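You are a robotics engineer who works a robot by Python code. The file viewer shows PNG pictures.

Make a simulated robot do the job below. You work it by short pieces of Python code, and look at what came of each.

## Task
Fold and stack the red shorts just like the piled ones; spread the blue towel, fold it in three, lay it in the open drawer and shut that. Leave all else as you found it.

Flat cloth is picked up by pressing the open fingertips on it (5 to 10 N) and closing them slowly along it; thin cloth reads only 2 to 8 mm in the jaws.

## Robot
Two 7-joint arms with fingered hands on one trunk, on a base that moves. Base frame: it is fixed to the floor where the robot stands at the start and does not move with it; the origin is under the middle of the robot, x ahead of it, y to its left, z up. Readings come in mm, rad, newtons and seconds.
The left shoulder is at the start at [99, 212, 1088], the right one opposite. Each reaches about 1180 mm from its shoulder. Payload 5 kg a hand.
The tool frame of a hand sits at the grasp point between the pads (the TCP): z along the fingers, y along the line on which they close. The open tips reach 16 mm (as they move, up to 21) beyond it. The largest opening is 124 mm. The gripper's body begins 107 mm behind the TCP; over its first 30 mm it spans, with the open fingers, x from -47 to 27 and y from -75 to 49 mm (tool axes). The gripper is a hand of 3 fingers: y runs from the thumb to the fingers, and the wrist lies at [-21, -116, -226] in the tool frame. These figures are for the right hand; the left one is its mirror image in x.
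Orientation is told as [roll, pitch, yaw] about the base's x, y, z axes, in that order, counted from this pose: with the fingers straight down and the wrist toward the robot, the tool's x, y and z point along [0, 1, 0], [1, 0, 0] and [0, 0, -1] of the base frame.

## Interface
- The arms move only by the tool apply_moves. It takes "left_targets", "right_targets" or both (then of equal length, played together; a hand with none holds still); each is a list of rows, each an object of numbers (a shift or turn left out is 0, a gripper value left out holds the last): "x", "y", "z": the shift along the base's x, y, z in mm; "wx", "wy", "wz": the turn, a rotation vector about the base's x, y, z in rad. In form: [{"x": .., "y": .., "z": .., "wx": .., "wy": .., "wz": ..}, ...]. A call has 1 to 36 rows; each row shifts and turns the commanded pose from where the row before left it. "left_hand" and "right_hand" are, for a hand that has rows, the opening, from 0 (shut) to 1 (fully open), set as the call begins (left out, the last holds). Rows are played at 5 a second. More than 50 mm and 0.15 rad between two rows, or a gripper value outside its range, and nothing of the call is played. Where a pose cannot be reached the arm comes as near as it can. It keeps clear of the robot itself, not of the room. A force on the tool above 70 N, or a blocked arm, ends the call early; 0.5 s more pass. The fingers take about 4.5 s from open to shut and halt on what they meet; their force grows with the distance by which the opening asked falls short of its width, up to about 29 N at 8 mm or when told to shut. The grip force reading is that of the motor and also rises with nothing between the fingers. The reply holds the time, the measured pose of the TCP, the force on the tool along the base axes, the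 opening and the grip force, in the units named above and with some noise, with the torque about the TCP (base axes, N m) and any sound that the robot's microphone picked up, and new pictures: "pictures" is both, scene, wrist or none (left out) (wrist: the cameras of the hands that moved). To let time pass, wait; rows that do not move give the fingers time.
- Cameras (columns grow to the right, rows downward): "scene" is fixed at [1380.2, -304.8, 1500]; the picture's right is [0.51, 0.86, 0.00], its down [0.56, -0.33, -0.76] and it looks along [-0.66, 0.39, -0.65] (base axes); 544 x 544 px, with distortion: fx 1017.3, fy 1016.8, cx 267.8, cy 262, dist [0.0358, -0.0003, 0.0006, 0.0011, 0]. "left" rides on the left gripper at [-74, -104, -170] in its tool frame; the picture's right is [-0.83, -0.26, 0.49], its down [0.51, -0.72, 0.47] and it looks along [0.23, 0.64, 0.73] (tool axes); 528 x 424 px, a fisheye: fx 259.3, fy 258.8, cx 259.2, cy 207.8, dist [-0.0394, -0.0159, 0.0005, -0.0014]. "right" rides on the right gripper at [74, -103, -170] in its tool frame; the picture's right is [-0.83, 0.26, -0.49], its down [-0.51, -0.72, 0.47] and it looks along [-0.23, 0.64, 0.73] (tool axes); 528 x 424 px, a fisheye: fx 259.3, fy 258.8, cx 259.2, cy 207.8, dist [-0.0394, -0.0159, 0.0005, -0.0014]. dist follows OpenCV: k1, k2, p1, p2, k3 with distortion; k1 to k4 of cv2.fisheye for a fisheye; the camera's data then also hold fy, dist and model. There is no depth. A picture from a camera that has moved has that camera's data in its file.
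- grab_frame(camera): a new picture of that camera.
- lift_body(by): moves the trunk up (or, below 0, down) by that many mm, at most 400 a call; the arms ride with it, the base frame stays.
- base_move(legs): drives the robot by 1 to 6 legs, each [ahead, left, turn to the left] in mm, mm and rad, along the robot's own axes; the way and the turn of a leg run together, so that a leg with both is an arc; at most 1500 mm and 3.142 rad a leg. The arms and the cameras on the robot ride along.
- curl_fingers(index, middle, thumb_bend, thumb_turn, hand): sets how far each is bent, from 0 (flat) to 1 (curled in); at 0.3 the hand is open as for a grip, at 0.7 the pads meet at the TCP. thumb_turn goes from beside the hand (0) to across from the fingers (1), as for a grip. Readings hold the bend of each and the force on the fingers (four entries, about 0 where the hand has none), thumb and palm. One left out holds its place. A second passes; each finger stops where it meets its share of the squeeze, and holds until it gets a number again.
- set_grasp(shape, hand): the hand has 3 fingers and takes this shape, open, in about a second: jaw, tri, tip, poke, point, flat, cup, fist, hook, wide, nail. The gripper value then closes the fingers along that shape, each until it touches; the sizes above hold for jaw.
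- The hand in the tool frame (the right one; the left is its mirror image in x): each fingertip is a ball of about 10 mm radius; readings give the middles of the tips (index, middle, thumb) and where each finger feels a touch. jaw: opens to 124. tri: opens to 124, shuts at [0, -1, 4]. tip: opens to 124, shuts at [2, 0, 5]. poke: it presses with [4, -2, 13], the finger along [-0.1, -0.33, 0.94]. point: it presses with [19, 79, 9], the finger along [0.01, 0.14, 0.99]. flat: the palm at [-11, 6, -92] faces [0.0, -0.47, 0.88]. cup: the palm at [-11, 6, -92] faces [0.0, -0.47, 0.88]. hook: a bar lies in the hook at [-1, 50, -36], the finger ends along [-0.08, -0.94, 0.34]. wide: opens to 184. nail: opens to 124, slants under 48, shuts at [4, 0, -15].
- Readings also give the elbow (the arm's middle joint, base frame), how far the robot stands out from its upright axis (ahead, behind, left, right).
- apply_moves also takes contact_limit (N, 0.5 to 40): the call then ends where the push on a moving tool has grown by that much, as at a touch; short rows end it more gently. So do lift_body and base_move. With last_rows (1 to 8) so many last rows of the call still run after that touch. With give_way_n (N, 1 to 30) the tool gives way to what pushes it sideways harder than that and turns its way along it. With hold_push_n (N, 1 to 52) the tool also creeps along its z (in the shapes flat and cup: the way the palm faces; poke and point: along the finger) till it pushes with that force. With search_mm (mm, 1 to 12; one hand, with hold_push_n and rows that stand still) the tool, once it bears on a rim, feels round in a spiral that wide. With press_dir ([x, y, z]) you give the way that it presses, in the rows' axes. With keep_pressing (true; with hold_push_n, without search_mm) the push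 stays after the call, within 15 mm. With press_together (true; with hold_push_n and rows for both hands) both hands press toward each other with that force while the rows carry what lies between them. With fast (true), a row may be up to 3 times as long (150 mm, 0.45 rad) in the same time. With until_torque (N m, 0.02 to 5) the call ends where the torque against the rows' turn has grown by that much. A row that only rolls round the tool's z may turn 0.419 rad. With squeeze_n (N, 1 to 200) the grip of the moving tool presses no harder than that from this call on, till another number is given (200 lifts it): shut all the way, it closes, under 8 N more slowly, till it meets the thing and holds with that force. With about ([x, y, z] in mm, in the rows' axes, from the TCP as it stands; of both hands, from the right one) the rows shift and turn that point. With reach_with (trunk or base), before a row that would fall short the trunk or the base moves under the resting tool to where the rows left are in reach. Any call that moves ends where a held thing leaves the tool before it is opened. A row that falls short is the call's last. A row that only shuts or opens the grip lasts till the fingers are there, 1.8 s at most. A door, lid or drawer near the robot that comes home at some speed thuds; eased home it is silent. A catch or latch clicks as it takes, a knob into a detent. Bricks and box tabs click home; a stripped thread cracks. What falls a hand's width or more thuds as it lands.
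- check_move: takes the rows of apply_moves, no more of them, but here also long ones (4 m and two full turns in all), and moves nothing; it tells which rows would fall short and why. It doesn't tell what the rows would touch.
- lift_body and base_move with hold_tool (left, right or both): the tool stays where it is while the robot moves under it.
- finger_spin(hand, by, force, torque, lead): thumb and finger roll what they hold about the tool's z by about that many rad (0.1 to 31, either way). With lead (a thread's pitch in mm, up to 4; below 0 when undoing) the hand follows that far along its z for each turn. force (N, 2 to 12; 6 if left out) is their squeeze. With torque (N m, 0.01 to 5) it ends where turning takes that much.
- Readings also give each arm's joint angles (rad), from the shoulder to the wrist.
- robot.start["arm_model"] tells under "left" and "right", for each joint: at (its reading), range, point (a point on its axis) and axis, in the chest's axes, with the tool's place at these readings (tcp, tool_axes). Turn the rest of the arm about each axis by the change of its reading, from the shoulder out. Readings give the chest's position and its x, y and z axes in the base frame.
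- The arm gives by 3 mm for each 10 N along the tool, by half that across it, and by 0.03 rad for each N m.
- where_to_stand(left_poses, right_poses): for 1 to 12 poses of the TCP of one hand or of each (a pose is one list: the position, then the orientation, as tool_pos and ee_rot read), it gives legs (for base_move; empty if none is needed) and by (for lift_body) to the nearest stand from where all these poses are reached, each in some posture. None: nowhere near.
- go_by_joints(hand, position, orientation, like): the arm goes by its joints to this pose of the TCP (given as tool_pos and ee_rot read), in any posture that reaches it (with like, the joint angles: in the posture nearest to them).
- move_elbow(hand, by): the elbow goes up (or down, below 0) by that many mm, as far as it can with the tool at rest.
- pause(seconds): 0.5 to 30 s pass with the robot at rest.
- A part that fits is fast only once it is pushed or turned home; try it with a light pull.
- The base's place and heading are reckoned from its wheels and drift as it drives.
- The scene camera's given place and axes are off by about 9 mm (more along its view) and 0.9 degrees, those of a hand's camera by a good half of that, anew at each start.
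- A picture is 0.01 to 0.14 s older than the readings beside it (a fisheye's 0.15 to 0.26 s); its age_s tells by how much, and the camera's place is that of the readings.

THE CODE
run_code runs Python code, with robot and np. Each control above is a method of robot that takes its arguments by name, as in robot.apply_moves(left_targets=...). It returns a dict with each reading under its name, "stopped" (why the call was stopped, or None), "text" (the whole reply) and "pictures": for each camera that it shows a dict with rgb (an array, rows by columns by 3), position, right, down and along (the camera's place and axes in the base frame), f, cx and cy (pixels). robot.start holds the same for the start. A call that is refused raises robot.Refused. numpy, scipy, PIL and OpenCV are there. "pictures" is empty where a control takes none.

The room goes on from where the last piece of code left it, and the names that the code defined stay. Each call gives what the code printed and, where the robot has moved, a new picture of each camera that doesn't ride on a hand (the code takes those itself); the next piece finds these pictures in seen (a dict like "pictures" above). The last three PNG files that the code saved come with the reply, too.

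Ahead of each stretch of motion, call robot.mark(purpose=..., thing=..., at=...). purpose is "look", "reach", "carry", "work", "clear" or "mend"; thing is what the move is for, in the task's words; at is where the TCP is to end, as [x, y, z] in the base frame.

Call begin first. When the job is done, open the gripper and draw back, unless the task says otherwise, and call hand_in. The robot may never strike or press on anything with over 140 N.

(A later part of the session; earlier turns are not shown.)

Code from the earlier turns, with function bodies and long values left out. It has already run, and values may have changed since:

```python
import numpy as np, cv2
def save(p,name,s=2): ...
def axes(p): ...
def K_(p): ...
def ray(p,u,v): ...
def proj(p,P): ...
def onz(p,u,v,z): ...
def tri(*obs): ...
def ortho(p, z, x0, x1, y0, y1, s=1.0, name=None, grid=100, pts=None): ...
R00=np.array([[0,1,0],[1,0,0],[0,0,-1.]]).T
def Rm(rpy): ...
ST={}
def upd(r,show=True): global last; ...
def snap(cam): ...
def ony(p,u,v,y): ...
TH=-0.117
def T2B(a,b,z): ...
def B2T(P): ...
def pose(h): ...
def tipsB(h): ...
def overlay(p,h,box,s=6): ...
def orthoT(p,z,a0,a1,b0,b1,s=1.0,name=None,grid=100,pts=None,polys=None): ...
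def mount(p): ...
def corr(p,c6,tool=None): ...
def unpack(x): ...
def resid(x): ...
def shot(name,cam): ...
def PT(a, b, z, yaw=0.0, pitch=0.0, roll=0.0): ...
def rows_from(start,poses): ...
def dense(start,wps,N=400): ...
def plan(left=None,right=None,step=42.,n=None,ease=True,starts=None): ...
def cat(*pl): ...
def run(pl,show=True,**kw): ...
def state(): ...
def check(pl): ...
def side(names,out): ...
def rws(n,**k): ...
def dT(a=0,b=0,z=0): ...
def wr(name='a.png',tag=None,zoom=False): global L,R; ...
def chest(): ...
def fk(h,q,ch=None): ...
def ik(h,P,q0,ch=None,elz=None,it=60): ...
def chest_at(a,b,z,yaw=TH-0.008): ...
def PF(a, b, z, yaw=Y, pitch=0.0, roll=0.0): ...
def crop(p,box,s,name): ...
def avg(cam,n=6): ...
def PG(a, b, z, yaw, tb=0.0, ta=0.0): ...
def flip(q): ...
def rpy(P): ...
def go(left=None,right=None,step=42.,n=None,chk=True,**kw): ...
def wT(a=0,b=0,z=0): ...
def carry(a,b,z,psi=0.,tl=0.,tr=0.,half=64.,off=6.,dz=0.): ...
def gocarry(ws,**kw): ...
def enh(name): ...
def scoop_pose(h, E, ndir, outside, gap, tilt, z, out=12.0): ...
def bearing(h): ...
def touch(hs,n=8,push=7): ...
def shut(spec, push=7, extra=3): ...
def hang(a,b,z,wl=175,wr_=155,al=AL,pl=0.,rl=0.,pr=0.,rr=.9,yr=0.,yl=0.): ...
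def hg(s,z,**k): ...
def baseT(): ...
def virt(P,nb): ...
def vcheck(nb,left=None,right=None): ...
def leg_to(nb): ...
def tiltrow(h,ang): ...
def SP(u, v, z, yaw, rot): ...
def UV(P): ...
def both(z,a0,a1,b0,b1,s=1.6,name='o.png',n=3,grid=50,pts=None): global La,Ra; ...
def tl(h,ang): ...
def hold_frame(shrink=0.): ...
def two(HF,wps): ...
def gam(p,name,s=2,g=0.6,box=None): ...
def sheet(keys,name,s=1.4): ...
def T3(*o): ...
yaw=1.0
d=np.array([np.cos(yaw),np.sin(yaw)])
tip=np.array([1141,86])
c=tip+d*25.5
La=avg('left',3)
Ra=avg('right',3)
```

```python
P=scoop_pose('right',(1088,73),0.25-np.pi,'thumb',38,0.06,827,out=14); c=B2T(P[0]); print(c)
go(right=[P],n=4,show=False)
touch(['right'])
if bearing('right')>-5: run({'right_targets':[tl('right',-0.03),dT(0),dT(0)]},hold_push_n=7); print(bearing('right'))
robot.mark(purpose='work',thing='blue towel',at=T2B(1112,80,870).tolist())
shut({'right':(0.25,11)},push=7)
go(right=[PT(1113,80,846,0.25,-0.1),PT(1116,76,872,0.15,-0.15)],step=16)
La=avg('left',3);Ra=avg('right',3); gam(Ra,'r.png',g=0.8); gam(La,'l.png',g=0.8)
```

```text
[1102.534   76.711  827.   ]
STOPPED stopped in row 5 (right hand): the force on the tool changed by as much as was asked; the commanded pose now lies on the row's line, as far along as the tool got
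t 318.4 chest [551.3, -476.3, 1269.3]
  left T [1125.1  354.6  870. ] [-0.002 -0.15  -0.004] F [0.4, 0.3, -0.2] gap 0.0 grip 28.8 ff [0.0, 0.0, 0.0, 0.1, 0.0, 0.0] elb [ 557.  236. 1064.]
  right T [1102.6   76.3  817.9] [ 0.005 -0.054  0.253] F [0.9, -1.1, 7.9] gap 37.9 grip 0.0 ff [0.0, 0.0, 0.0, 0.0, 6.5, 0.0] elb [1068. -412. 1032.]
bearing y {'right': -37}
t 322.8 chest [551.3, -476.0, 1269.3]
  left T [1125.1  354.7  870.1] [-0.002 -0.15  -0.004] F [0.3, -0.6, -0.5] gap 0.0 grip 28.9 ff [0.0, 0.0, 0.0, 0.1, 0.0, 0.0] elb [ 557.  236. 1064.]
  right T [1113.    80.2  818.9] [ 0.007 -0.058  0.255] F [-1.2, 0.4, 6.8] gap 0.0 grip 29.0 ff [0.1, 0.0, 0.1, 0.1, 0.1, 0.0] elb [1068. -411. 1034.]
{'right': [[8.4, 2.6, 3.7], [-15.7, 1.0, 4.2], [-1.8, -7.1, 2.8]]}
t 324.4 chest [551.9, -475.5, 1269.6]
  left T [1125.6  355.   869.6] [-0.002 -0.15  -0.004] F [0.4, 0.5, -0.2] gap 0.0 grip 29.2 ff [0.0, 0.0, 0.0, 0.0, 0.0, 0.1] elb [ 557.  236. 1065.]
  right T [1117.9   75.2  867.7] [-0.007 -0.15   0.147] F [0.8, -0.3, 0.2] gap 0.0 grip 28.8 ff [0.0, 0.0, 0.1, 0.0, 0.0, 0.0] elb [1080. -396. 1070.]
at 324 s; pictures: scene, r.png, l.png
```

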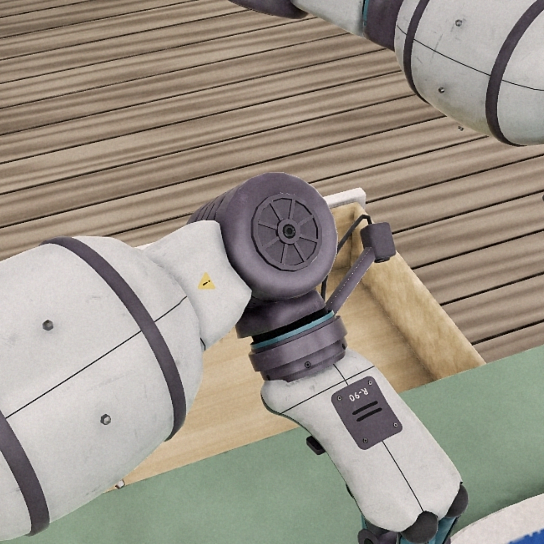

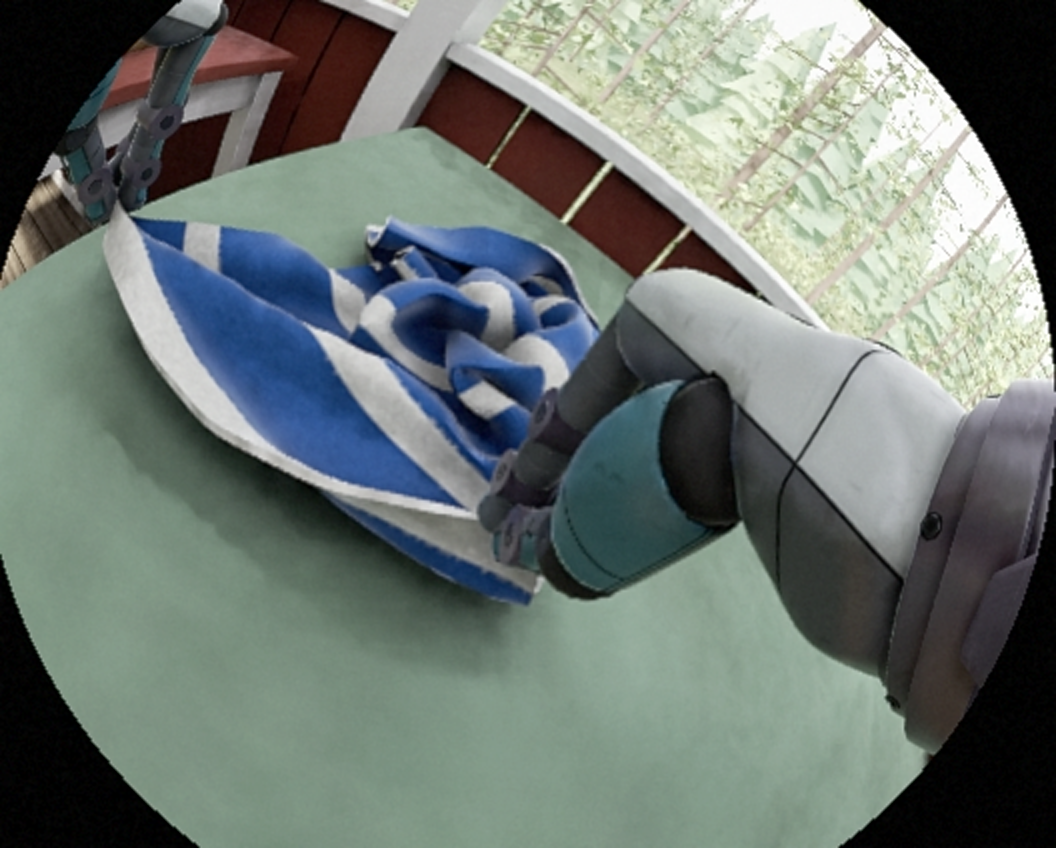

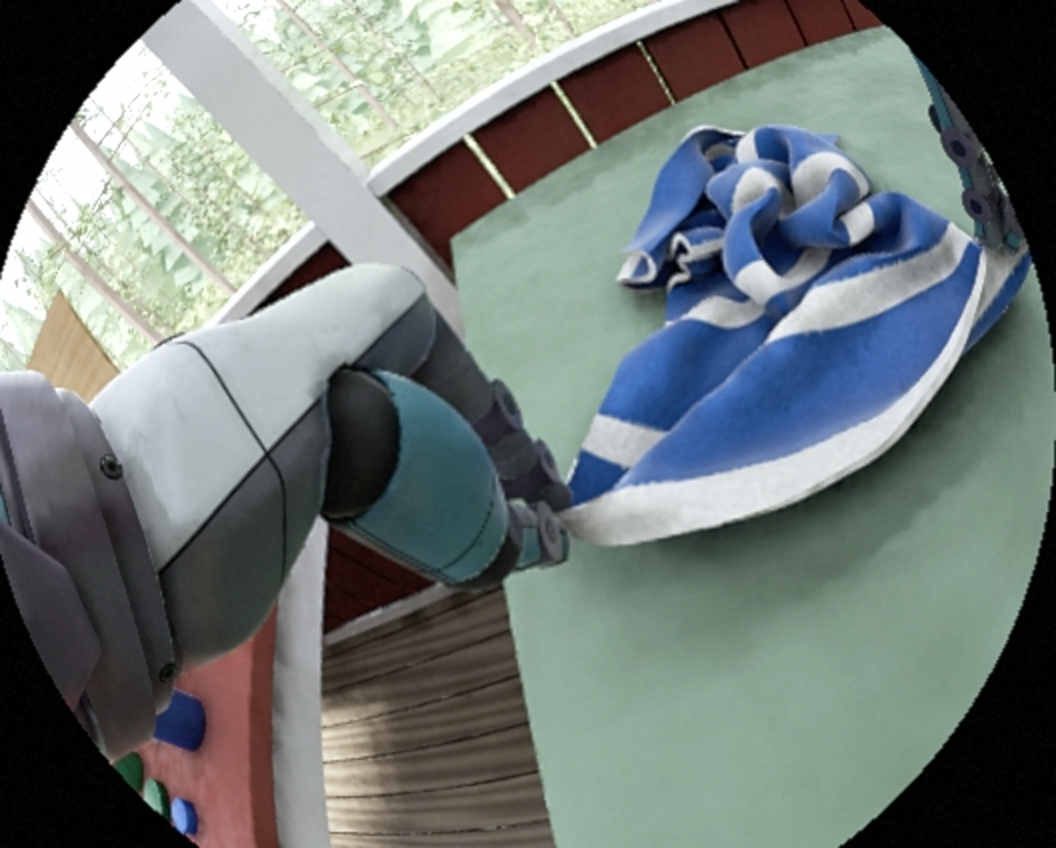

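```python
robot.mark(purpose='work',thing='blue towel',at=T2B(1200,-265,1370).tolist())
def pair(a,b,z,psi,tilt,w,toe=(0,0)):
    v=np.array([-np.sin(psi),np.cos(psi)])*w/2; out={}
    for h,s,t in(('left',1,toe[0]),('right',-1,toe[1])):
        out[h]=(T2B(a+s*v[0],b+s*v[1],z),Rm([0,0,TH+psi])@Rm([0,tilt,0])@Rm([0,0,t])@R00)
    return out
def pairs(wps,toe=(0,0)):
    Q=[pair(*w,toe=toe) for w in wps]; return {h:[q[h] for q in Q] for h in('left','right')}
W=pairs([(1165,195,980,0.05,-0.2,288),(1200,130,1130,0.17,-0.35,289)],toe=(-0.05,0.1))
go(left=W['left'],right=W['right'],step=34)
La=avg('left',2);Ra=avg('right',2); gam(Ra,'r.png',g=0.8); gam(La,'l.png',g=0.8)
W=pairs([(1190,20,1280,0.28,-0.5,289),(1150,-130,1370,0.34,-0.6,289)],toe=(-0.05,0.1))
print(robot.check_move(**plan(left=W['left'],right=W['right']))['text'])
```

```text
t 327.2 chest [552.1, -475.4, 1269.1]
  left T [1176.   272.2 1129.7] [ 0.021 -0.349  0.117] F [0.2, 0.5, -0.1] gap 0.0 grip 29.5 ff [0.0, 0.0, 0.0, 0.1, 0.1, 0.1] elb [ 586.  254. 1116.]
  right T [1224.7  -12.6 1129.8] [-0.033 -0.347  0.272] F [0.7, -0.3, 0.4] gap 0.0 grip 28.2 ff [0.1, 0.0, 0.1, 0.0, 0.0, 0.1] elb [1159. -499. 1233.]
every row is in reach
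left fingertips at the last pose, as now bent (base frame): [[1104.0, -130.0, 1368.0], [1097.0, -107.0, 1369.0], [1088.0, -125.0, 1360.0]]
right fingertips at the last pose, as now bent (base frame): [[1159.0, -395.0, 1367.0], [1166.0, -419.0, 1368.0], [1155.0, -408.0, 1364.0]]
at 328 s; pictures: scene, r.png, l.png
```

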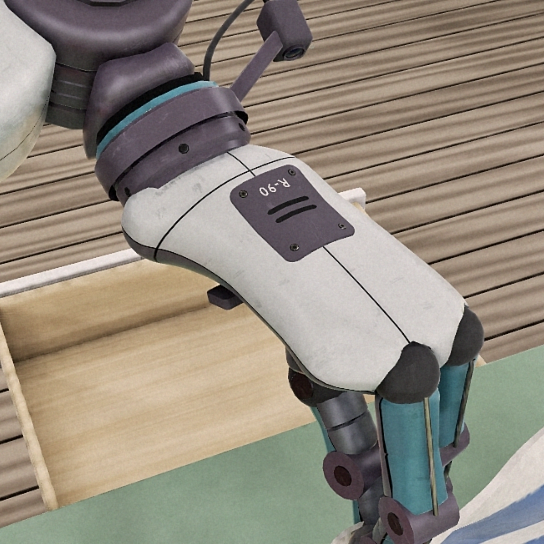

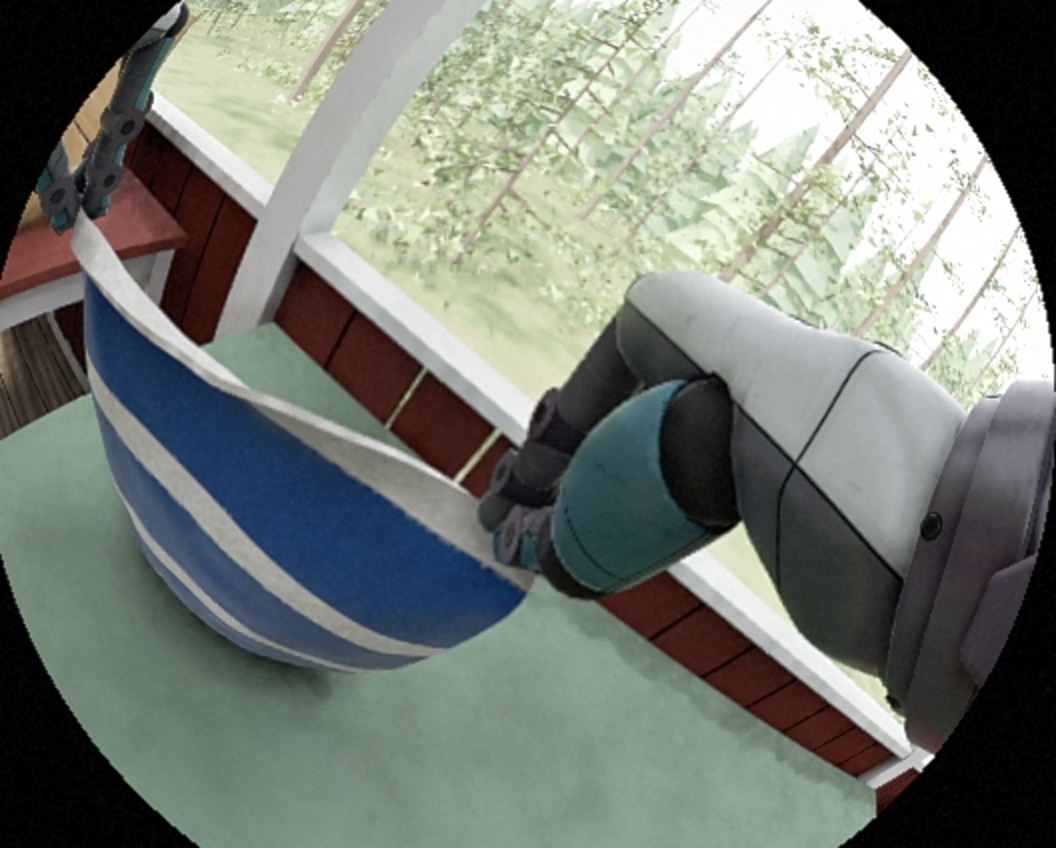

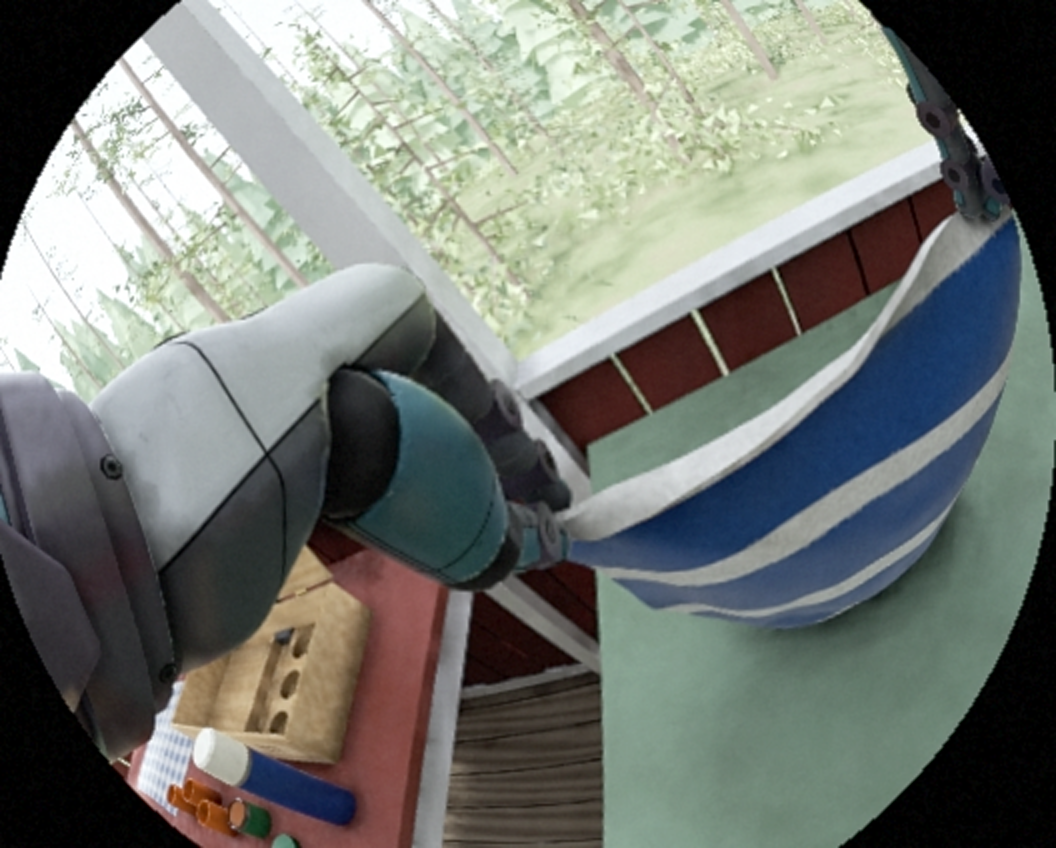

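```python
W=pairs([(1190,20,1280,0.28,-0.5,291),(1150,-130,1370,0.34,-0.55,293)],toe=(-0.05,0.1))
go(left=W['left'],right=W['right'],step=34)
La=avg('left',2);Ra=avg('right',2); gam(Ra,'r.png',g=0.8); gam(La,'l.png',g=0.8)
```

```text
t 330.7 chest [552.1, -475.5, 1269.4]
  left T [1100.9    8.2 1370.7] [ 0.032 -0.548  0.281] F [0.1, 0.4, -0.5] gap 0.0 grip 29.0 ff [0.0, 0.0, 0.1, 0.1, 0.0, 0.0] elb [ 730.  238. 1195.]
  right T [1198.3 -267.5 1370.5] [-0.059 -0.548  0.457] F [0.6, 0.0, 0.4] gap 0.0 grip 29.0 ff [0.1, 0.1, 0.0, 0.0, 0.0, 0.0] elb [1140. -756. 1331.]
at 331 s; pictures: scene, r.png, l.png
```

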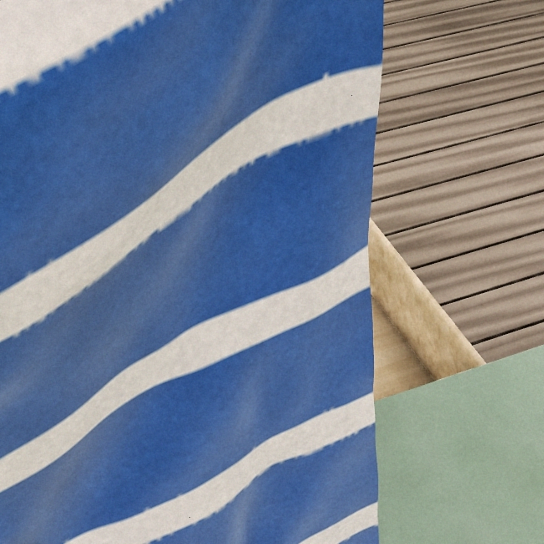

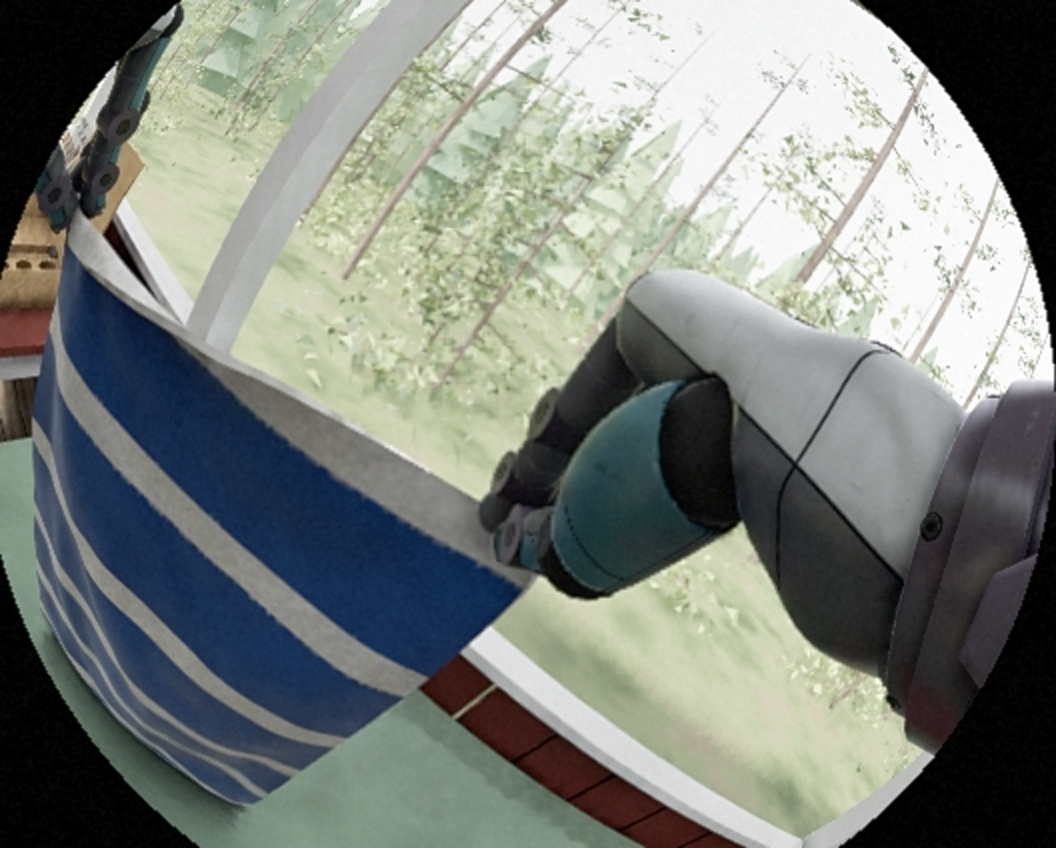

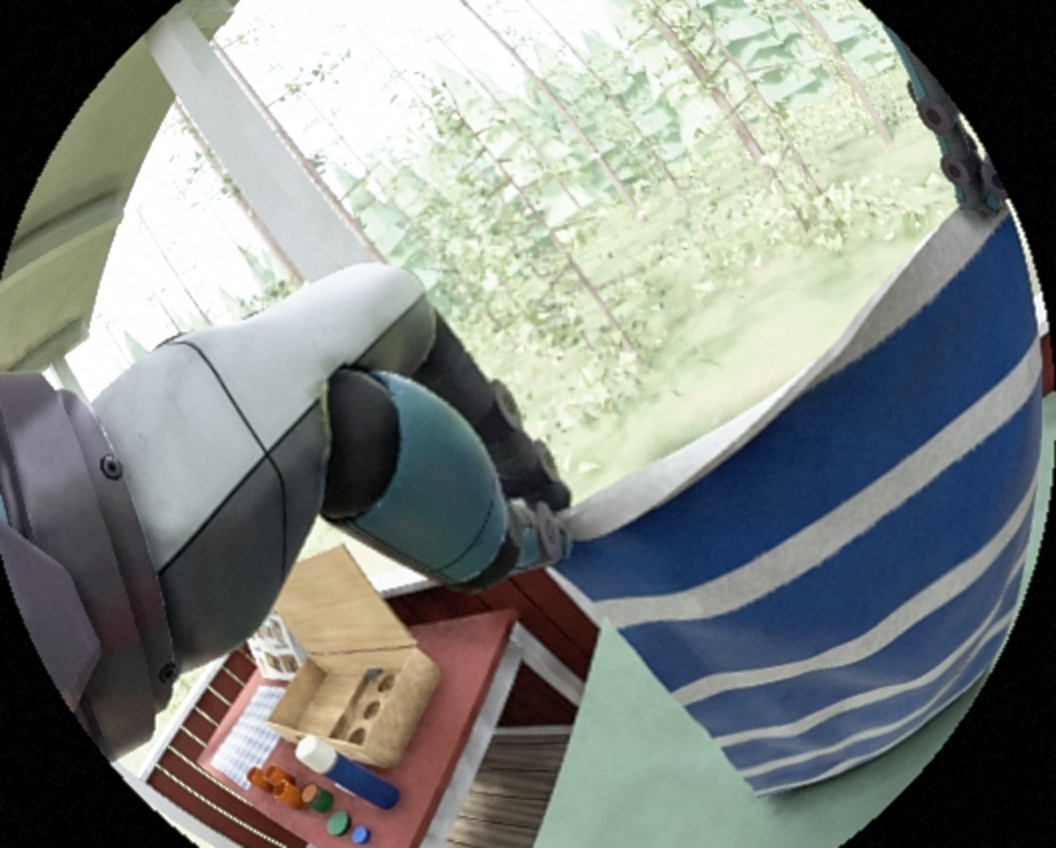

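```python
La=avg('left',4);Ra=avg('right',4)
pl_,_=pose('left'); pr_,_=pose('right'); e=(pl_-pr_)/np.linalg.norm(pl_-pr_); nrm=np.cross(e,[0,0,1.]); c=(pl_+pr_)/2
def onplane(p,u,v,off=0):
    d=ray(p,u/2,v/2); t=((c+nrm*off-p['position'])@nrm)/(d@nrm); X=p['position']+t*d; return round((X-c)@e),round(X[2])
for off in(0,15):
    print('left edge',[onplane(La,*q,off) for q in[(593,603),(612,627),(672,694),(683,706),(715,738),(722,747),(742,771),(757,796)]])
    print('right edge',[onplane(Ra,*q,off) for q in[(532,586),(425,678),(402,697),(345,738),(333,748),(300,770),(290,777),(263,796),(248,805)]])
gam(La,'l.png',s=6,g=0.7,box=(340,280,528,424)); gam(Ra,'r.png',s=6,g=0.7,box=(0,260,200,424))
```

```text
left edge [(150, 1312), (151, 1292), (152, 1218), (152, 1200), (152, 1141), (154, 1122), (157, 1060), (165, 977)]
right edge [(-170, 1346), (-165, 1258), (-164, 1233), (-159, 1158), (-158, 1136), (-154, 1069), (-152, 1043), (-149, 952), (-145, 890)]
left edge [(155, 1300), (156, 1278), (158, 1198), (158, 1179), (158, 1115), (160, 1094), (163, 1026), (172, 937)]
right edge [(-177, 1337), (-172, 1242), (-170, 1214), (-165, 1134), (-164, 1109), (-159, 1037), (-158, 1009), (-154, 911), (-150, 843)]
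at 333 s; pictures: l.png, r.png
```

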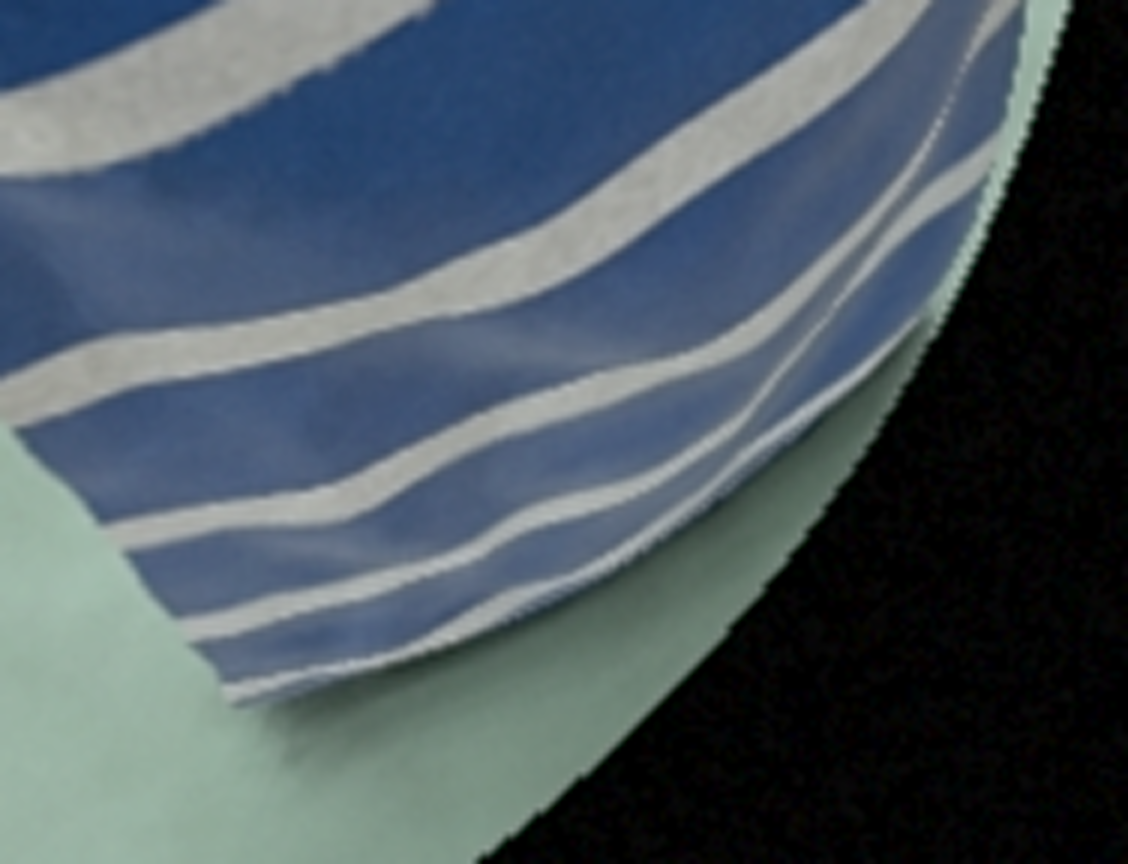

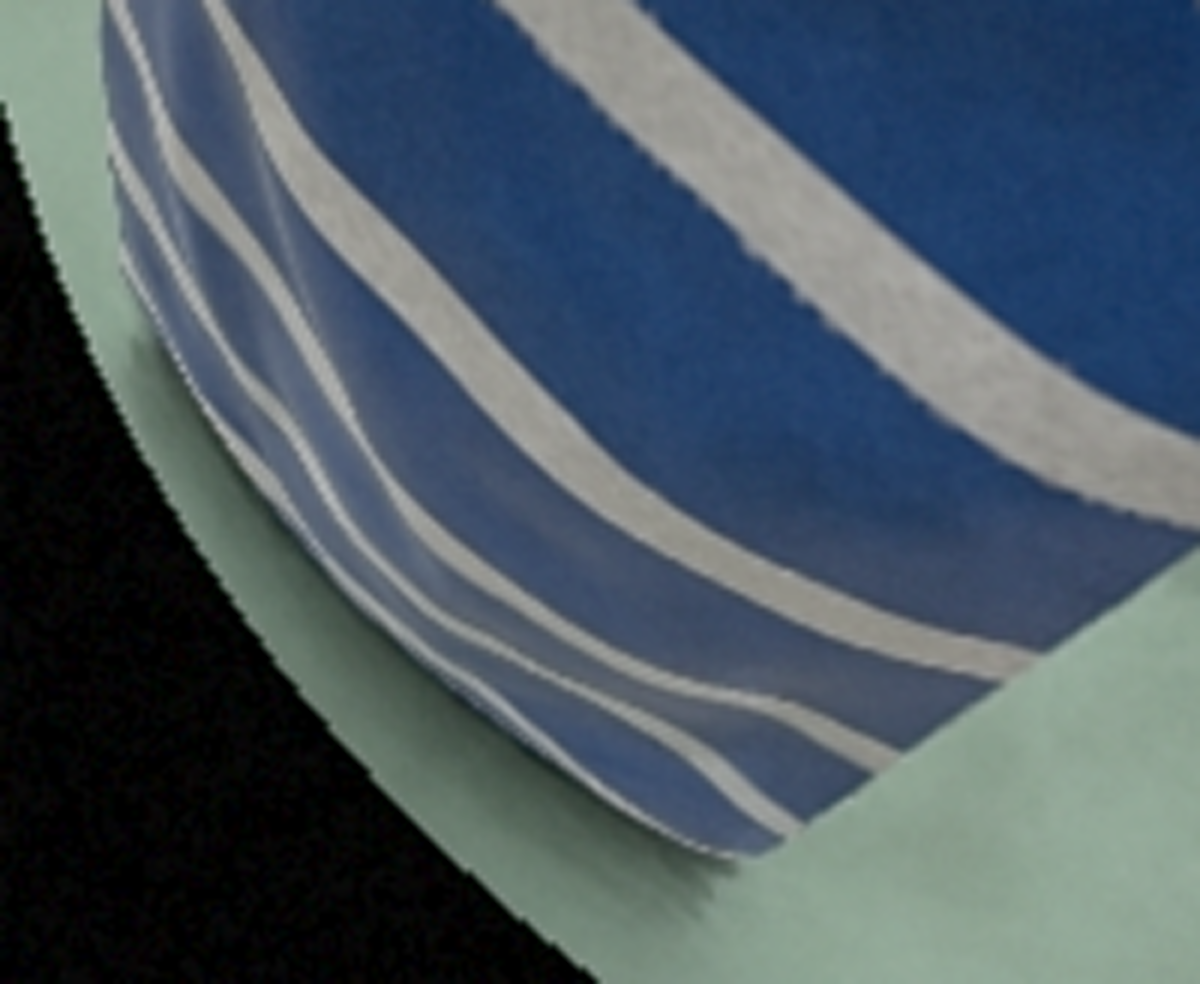

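```python
toe=(-0.05,0.1)
W=pairs([(1300,-440,1450,0,-0.8,293),(1555,-440,1425,0,-1.15,293),(1250,-440,1130,0,-0.85,293),(950,-440,845,0,-0.6,293)],toe=toe)
for nb in[(380,-440,0),(350,-440,0),(400,-440,0)]: vcheck(nb,W['left'],W['right'])
robot.mark(purpose='carry',thing='blue towel',at=T2B(1033,-530,1460).tolist())
r=upd(robot.lift_body(by=90),False); print(r['stopped'])
r=upd(robot.base_move(legs=[leg_to((385,-470,0))]),False); print(r['stopped'],baseT()); state()
La=avg('left',2);Ra=avg('right',2); gam(Ra,'r.png',g=0.8); gam(La,'l.png',g=0.8)
```

```text
(380, -440, 0) ['every row is in reach']
(350, -440, 0) ['every row is in reach']
(400, -440, 0) ['every row is in reach']
None
None (np.float64(382.2473613039546), np.float64(-472.30805072131056), -0.001999999999999988)
t 337.1 chest [328.8, -515.2, 1365.0]
  left T [1042.1 -251.4 1459.6] [ 0.03  -0.551 -0.065] F [0.2, 0.4, -0.5] gap 0.0 grip 28.2 ff [0.0, 0.0, 0.0, 0.0, 0.1, 0.0] elb [ 754.   52. 1251.]
  right T [1040.9 -543.5 1460.3] [-0.066 -0.55   0.117] F [-0.3, -0.2, -0.2] gap 0.0 grip 29.3 ff [0.1, 0.0, 0.0, 0.1, 0.0, 0.1] elb [ 825. -911. 1304.]
at 337 s; pictures: scene, r.png, l.png
```

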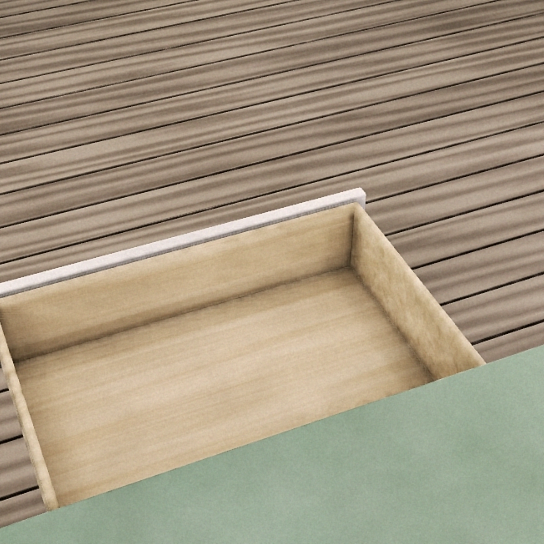

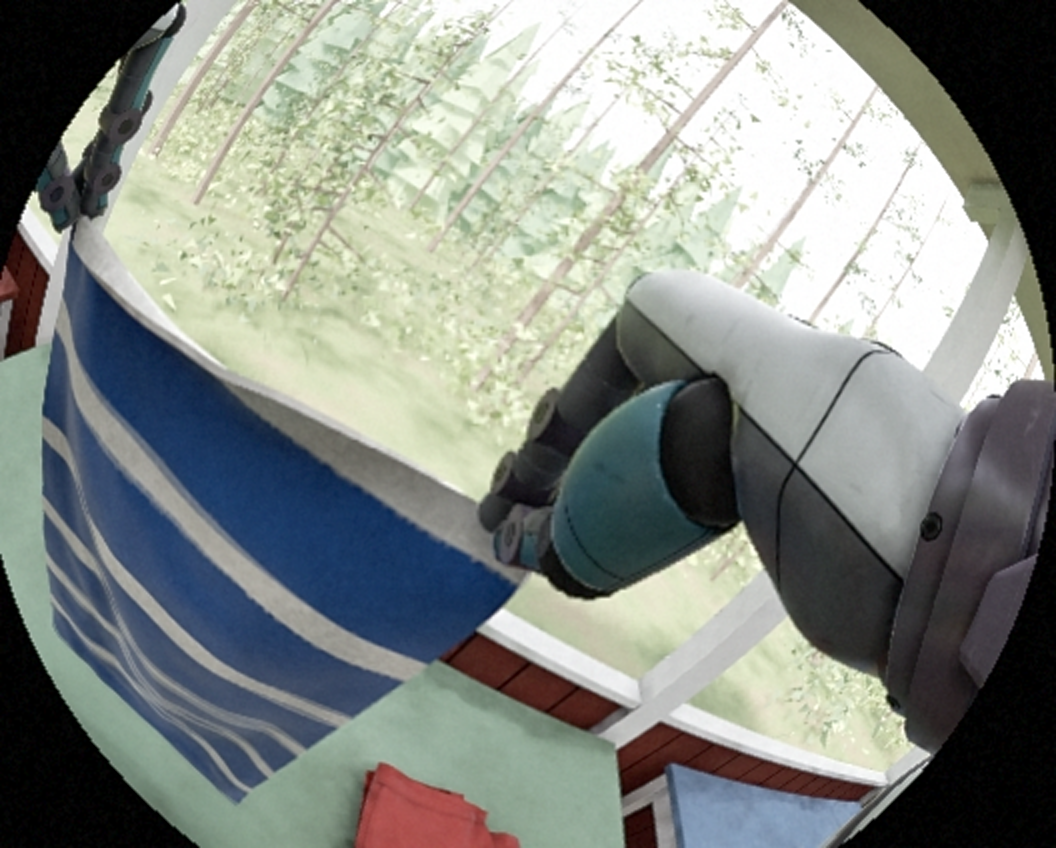

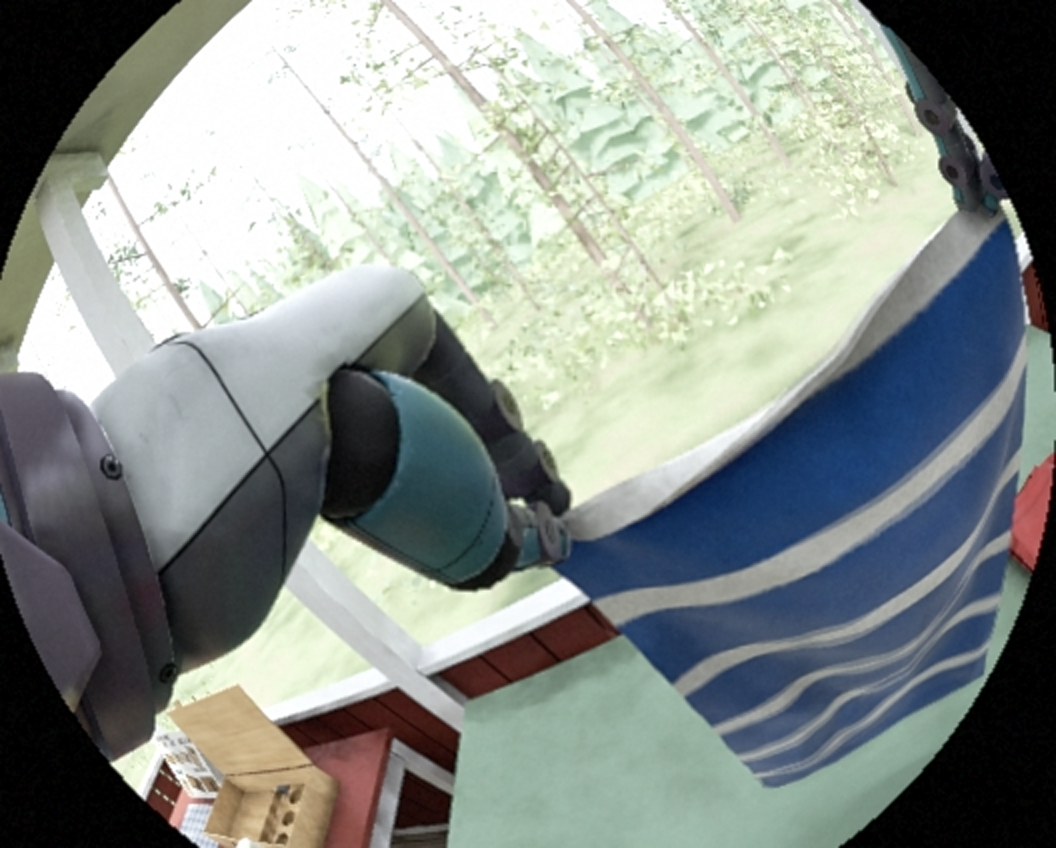

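```python
La=avg('left',3);Ra=avg('right',3)
gam(La,'l.png',s=6,g=0.7,box=(340,260,528,424)); gam(Ra,'r.png',s=6,g=0.7,box=(0,260,200,424))
print(T3((La,765/2,786/2),(Ra,55/2,635/2)),T3((La,982/2,678/2),(Ra,238/2,804/2)))
```

```text
(array([1122., -213.,  854.]), array([10.7, 10.7])) (array([1075., -547.,  834.]), array([6.4, 6.4]))
at 340 s; pictures: l.png, r.png
```

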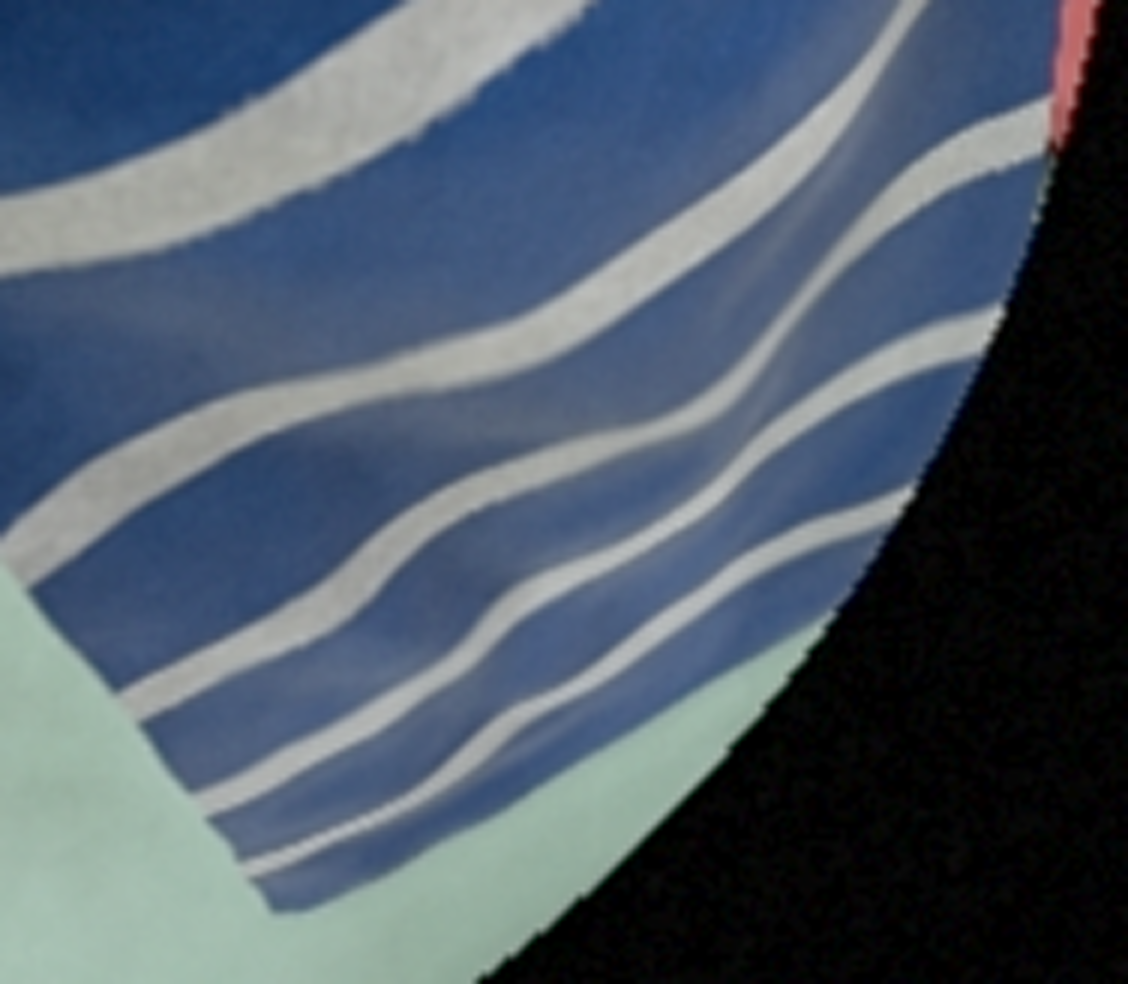

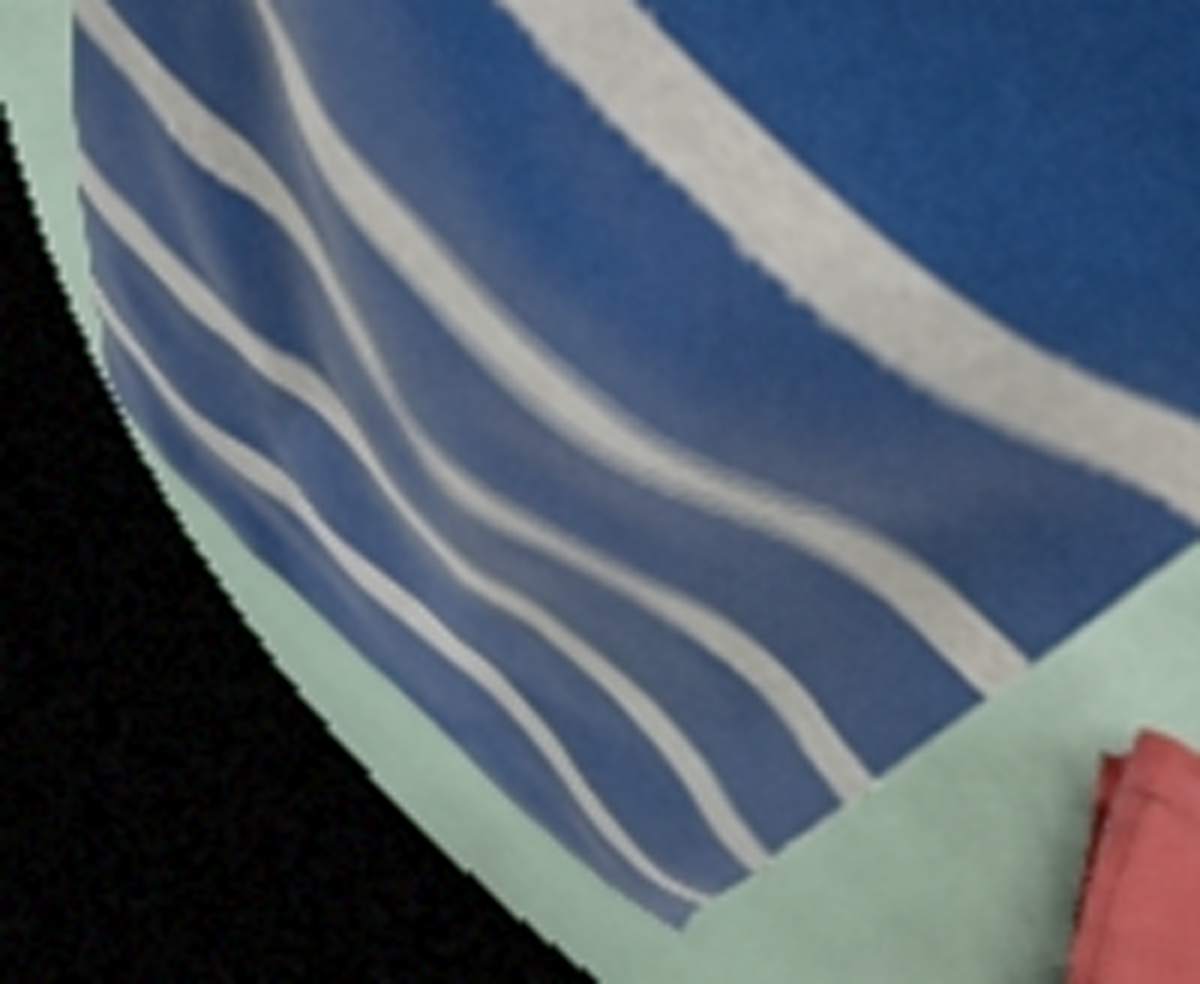

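```python
robot.mark(purpose='work',thing='blue towel',at=T2B(950,-605,845).tolist())
W=pairs([(1250,-450,1455,0,-0.8,295),(1570,-462,1425,0,-1.15,295)],toe=toe)
pl1=plan(left=W['left'],right=W['right'],step=30); print(robot.check_move(**pl1)['text'].split('\n')[0])
W2=pairs([(1480,-462,1330,0,-1.05,295),(1250,-461,1105,0,-0.85,295),(1060,-460,915,0,-0.65,295)],toe=toe)
pl2=plan(left=W2['left'],right=W2['right'],step=30,starts={h:W[h][-1] for h in W}); print(len(pl1['left_targets']),len(pl2['left_targets']))
if robot.check_move(**pl1)['text'].startswith('every'):
    run(pl1)
    La=avg('left',1);Ra=avg('right',1); gam(Ra,'r.png',g=0.8); gam(La,'l.png',g=0.8)
    print(robot.check_move(**plan(left=W2['left'],right=W2['right'],step=30))['text'].split('\n')[0])
```

```text
every row is in reach
20 27
t 345.6 chest [329.9, -515.3, 1365.0]
  left T [1571.6 -314.5 1424.2] [ 0.11  -1.147 -0.124] F [0.0, 0.8, -0.1] gap 0.0 grip 28.9 ff [0.0, 0.0, 0.0, 0.0, 0.0, 0.1] elb [ 887. -253. 1322.]
  right T [1570.7 -609.4 1424.4] [-0.225 -1.138  0.244] F [0.0, -0.3, 0.3] gap 0.0 grip 28.7 ff [0.0, 0.0, 0.1, 0.1, 0.0, 0.1] elb [ 885. -683. 1333.]
every row is in reach
at 347 s; pictures: scene, r.png, l.png
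```

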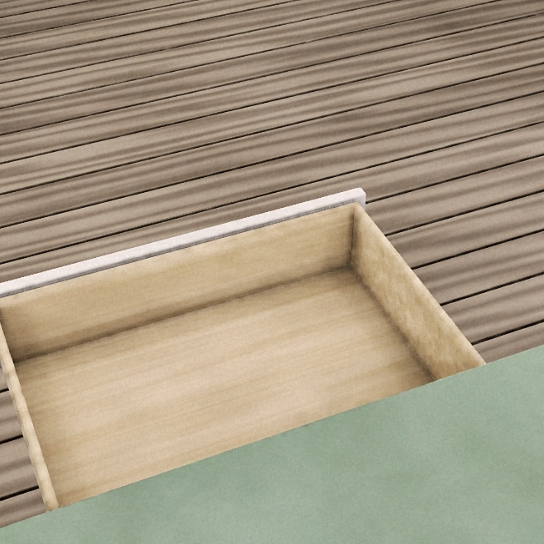

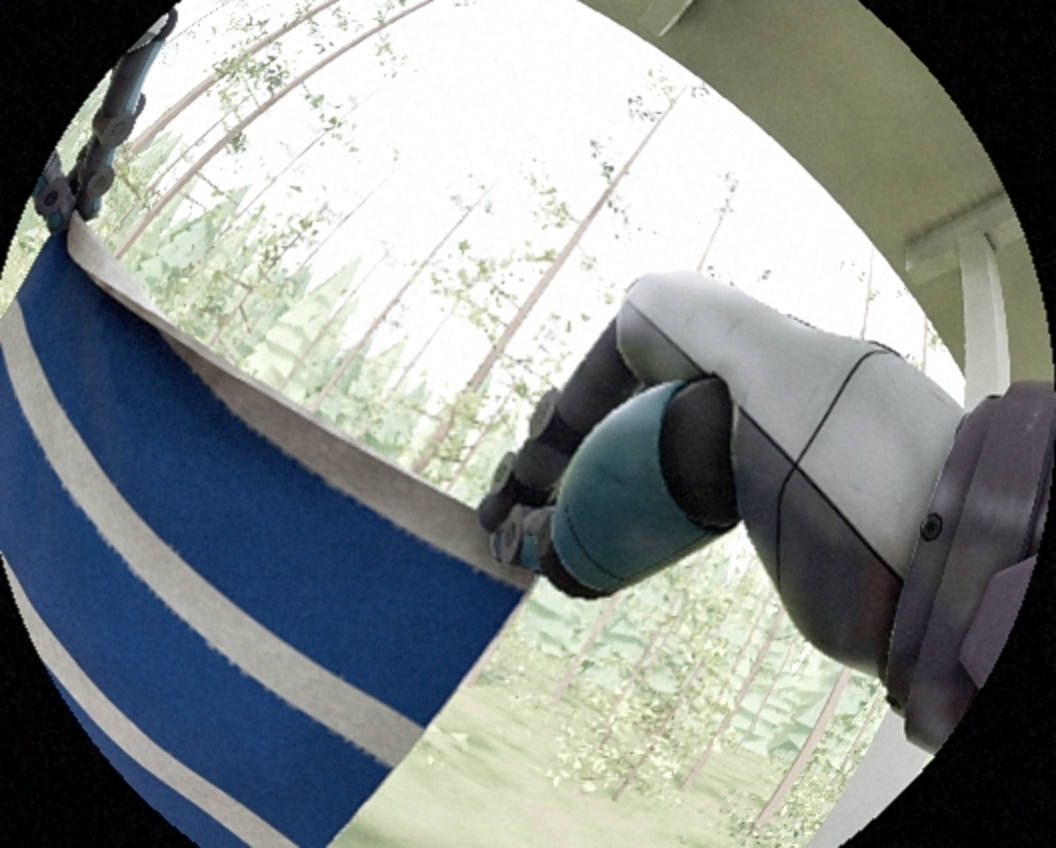

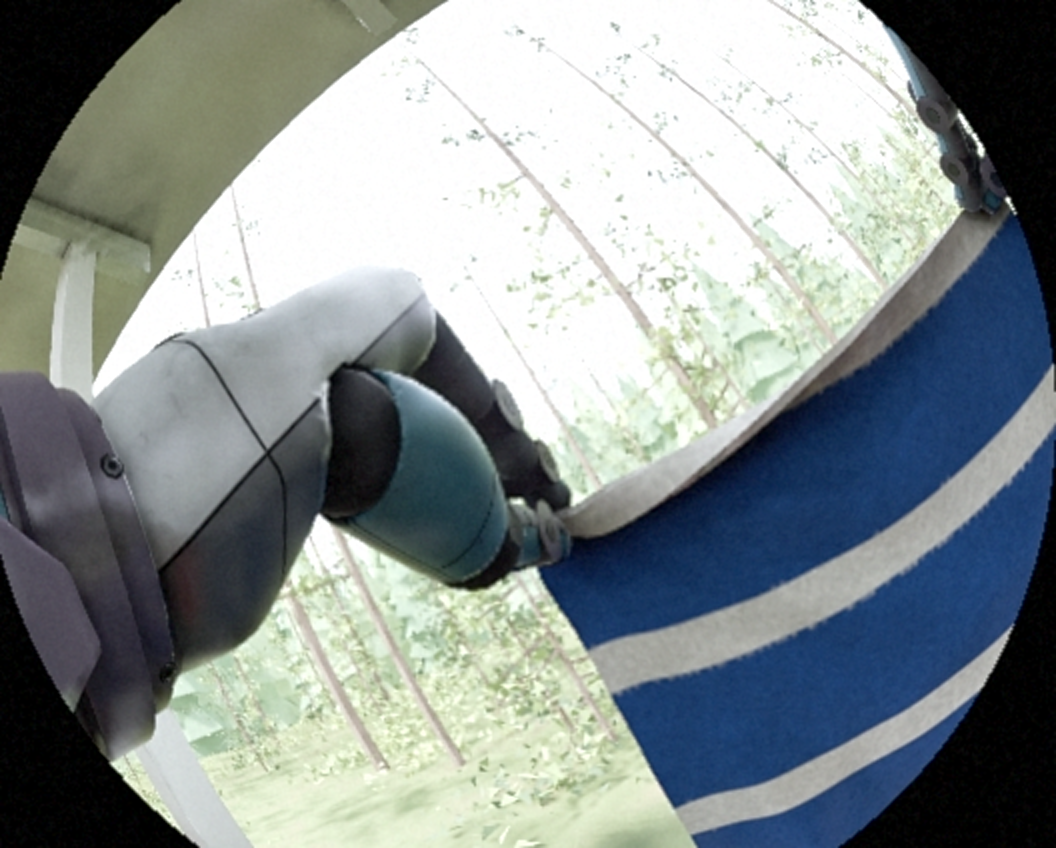

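```python
W2=pairs([(1480,-462,1340,0,-1.05,295),(1250,-461,1115,0,-0.8,295),(1030,-460,900,0,-0.5,295)],toe=toe)
go(left=W2['left'],right=W2['right'],step=32)
both(805,880,1660,-720,-220,s=1.2,n=3); gam(Ra,'r.png',g=0.8); gam(La,'l.png',g=0.8)
```

```text
t 354.7 chest [329.8, -514.8, 1365.2]
  left T [1029.5 -310.8  900.6] [ 0.033 -0.499 -0.054] F [0.8, 0.5, 0.2] gap 0.0 grip 29.6 ff [0.1, 0.0, 0.0, 0.0, 0.0, 0.1] elb [503.  16. 981.]
  right T [1030.4 -607.   899.9] [-0.052 -0.499  0.116] F [0.1, -0.2, 0.4] gap 0.0 grip 29.4 ff [0.1, 0.0, 0.1, 0.0, 0.0, 0.0] elb [ 547. -986. 1016.]
at 355 s; pictures: scene, o.png, r.png, l.png
```

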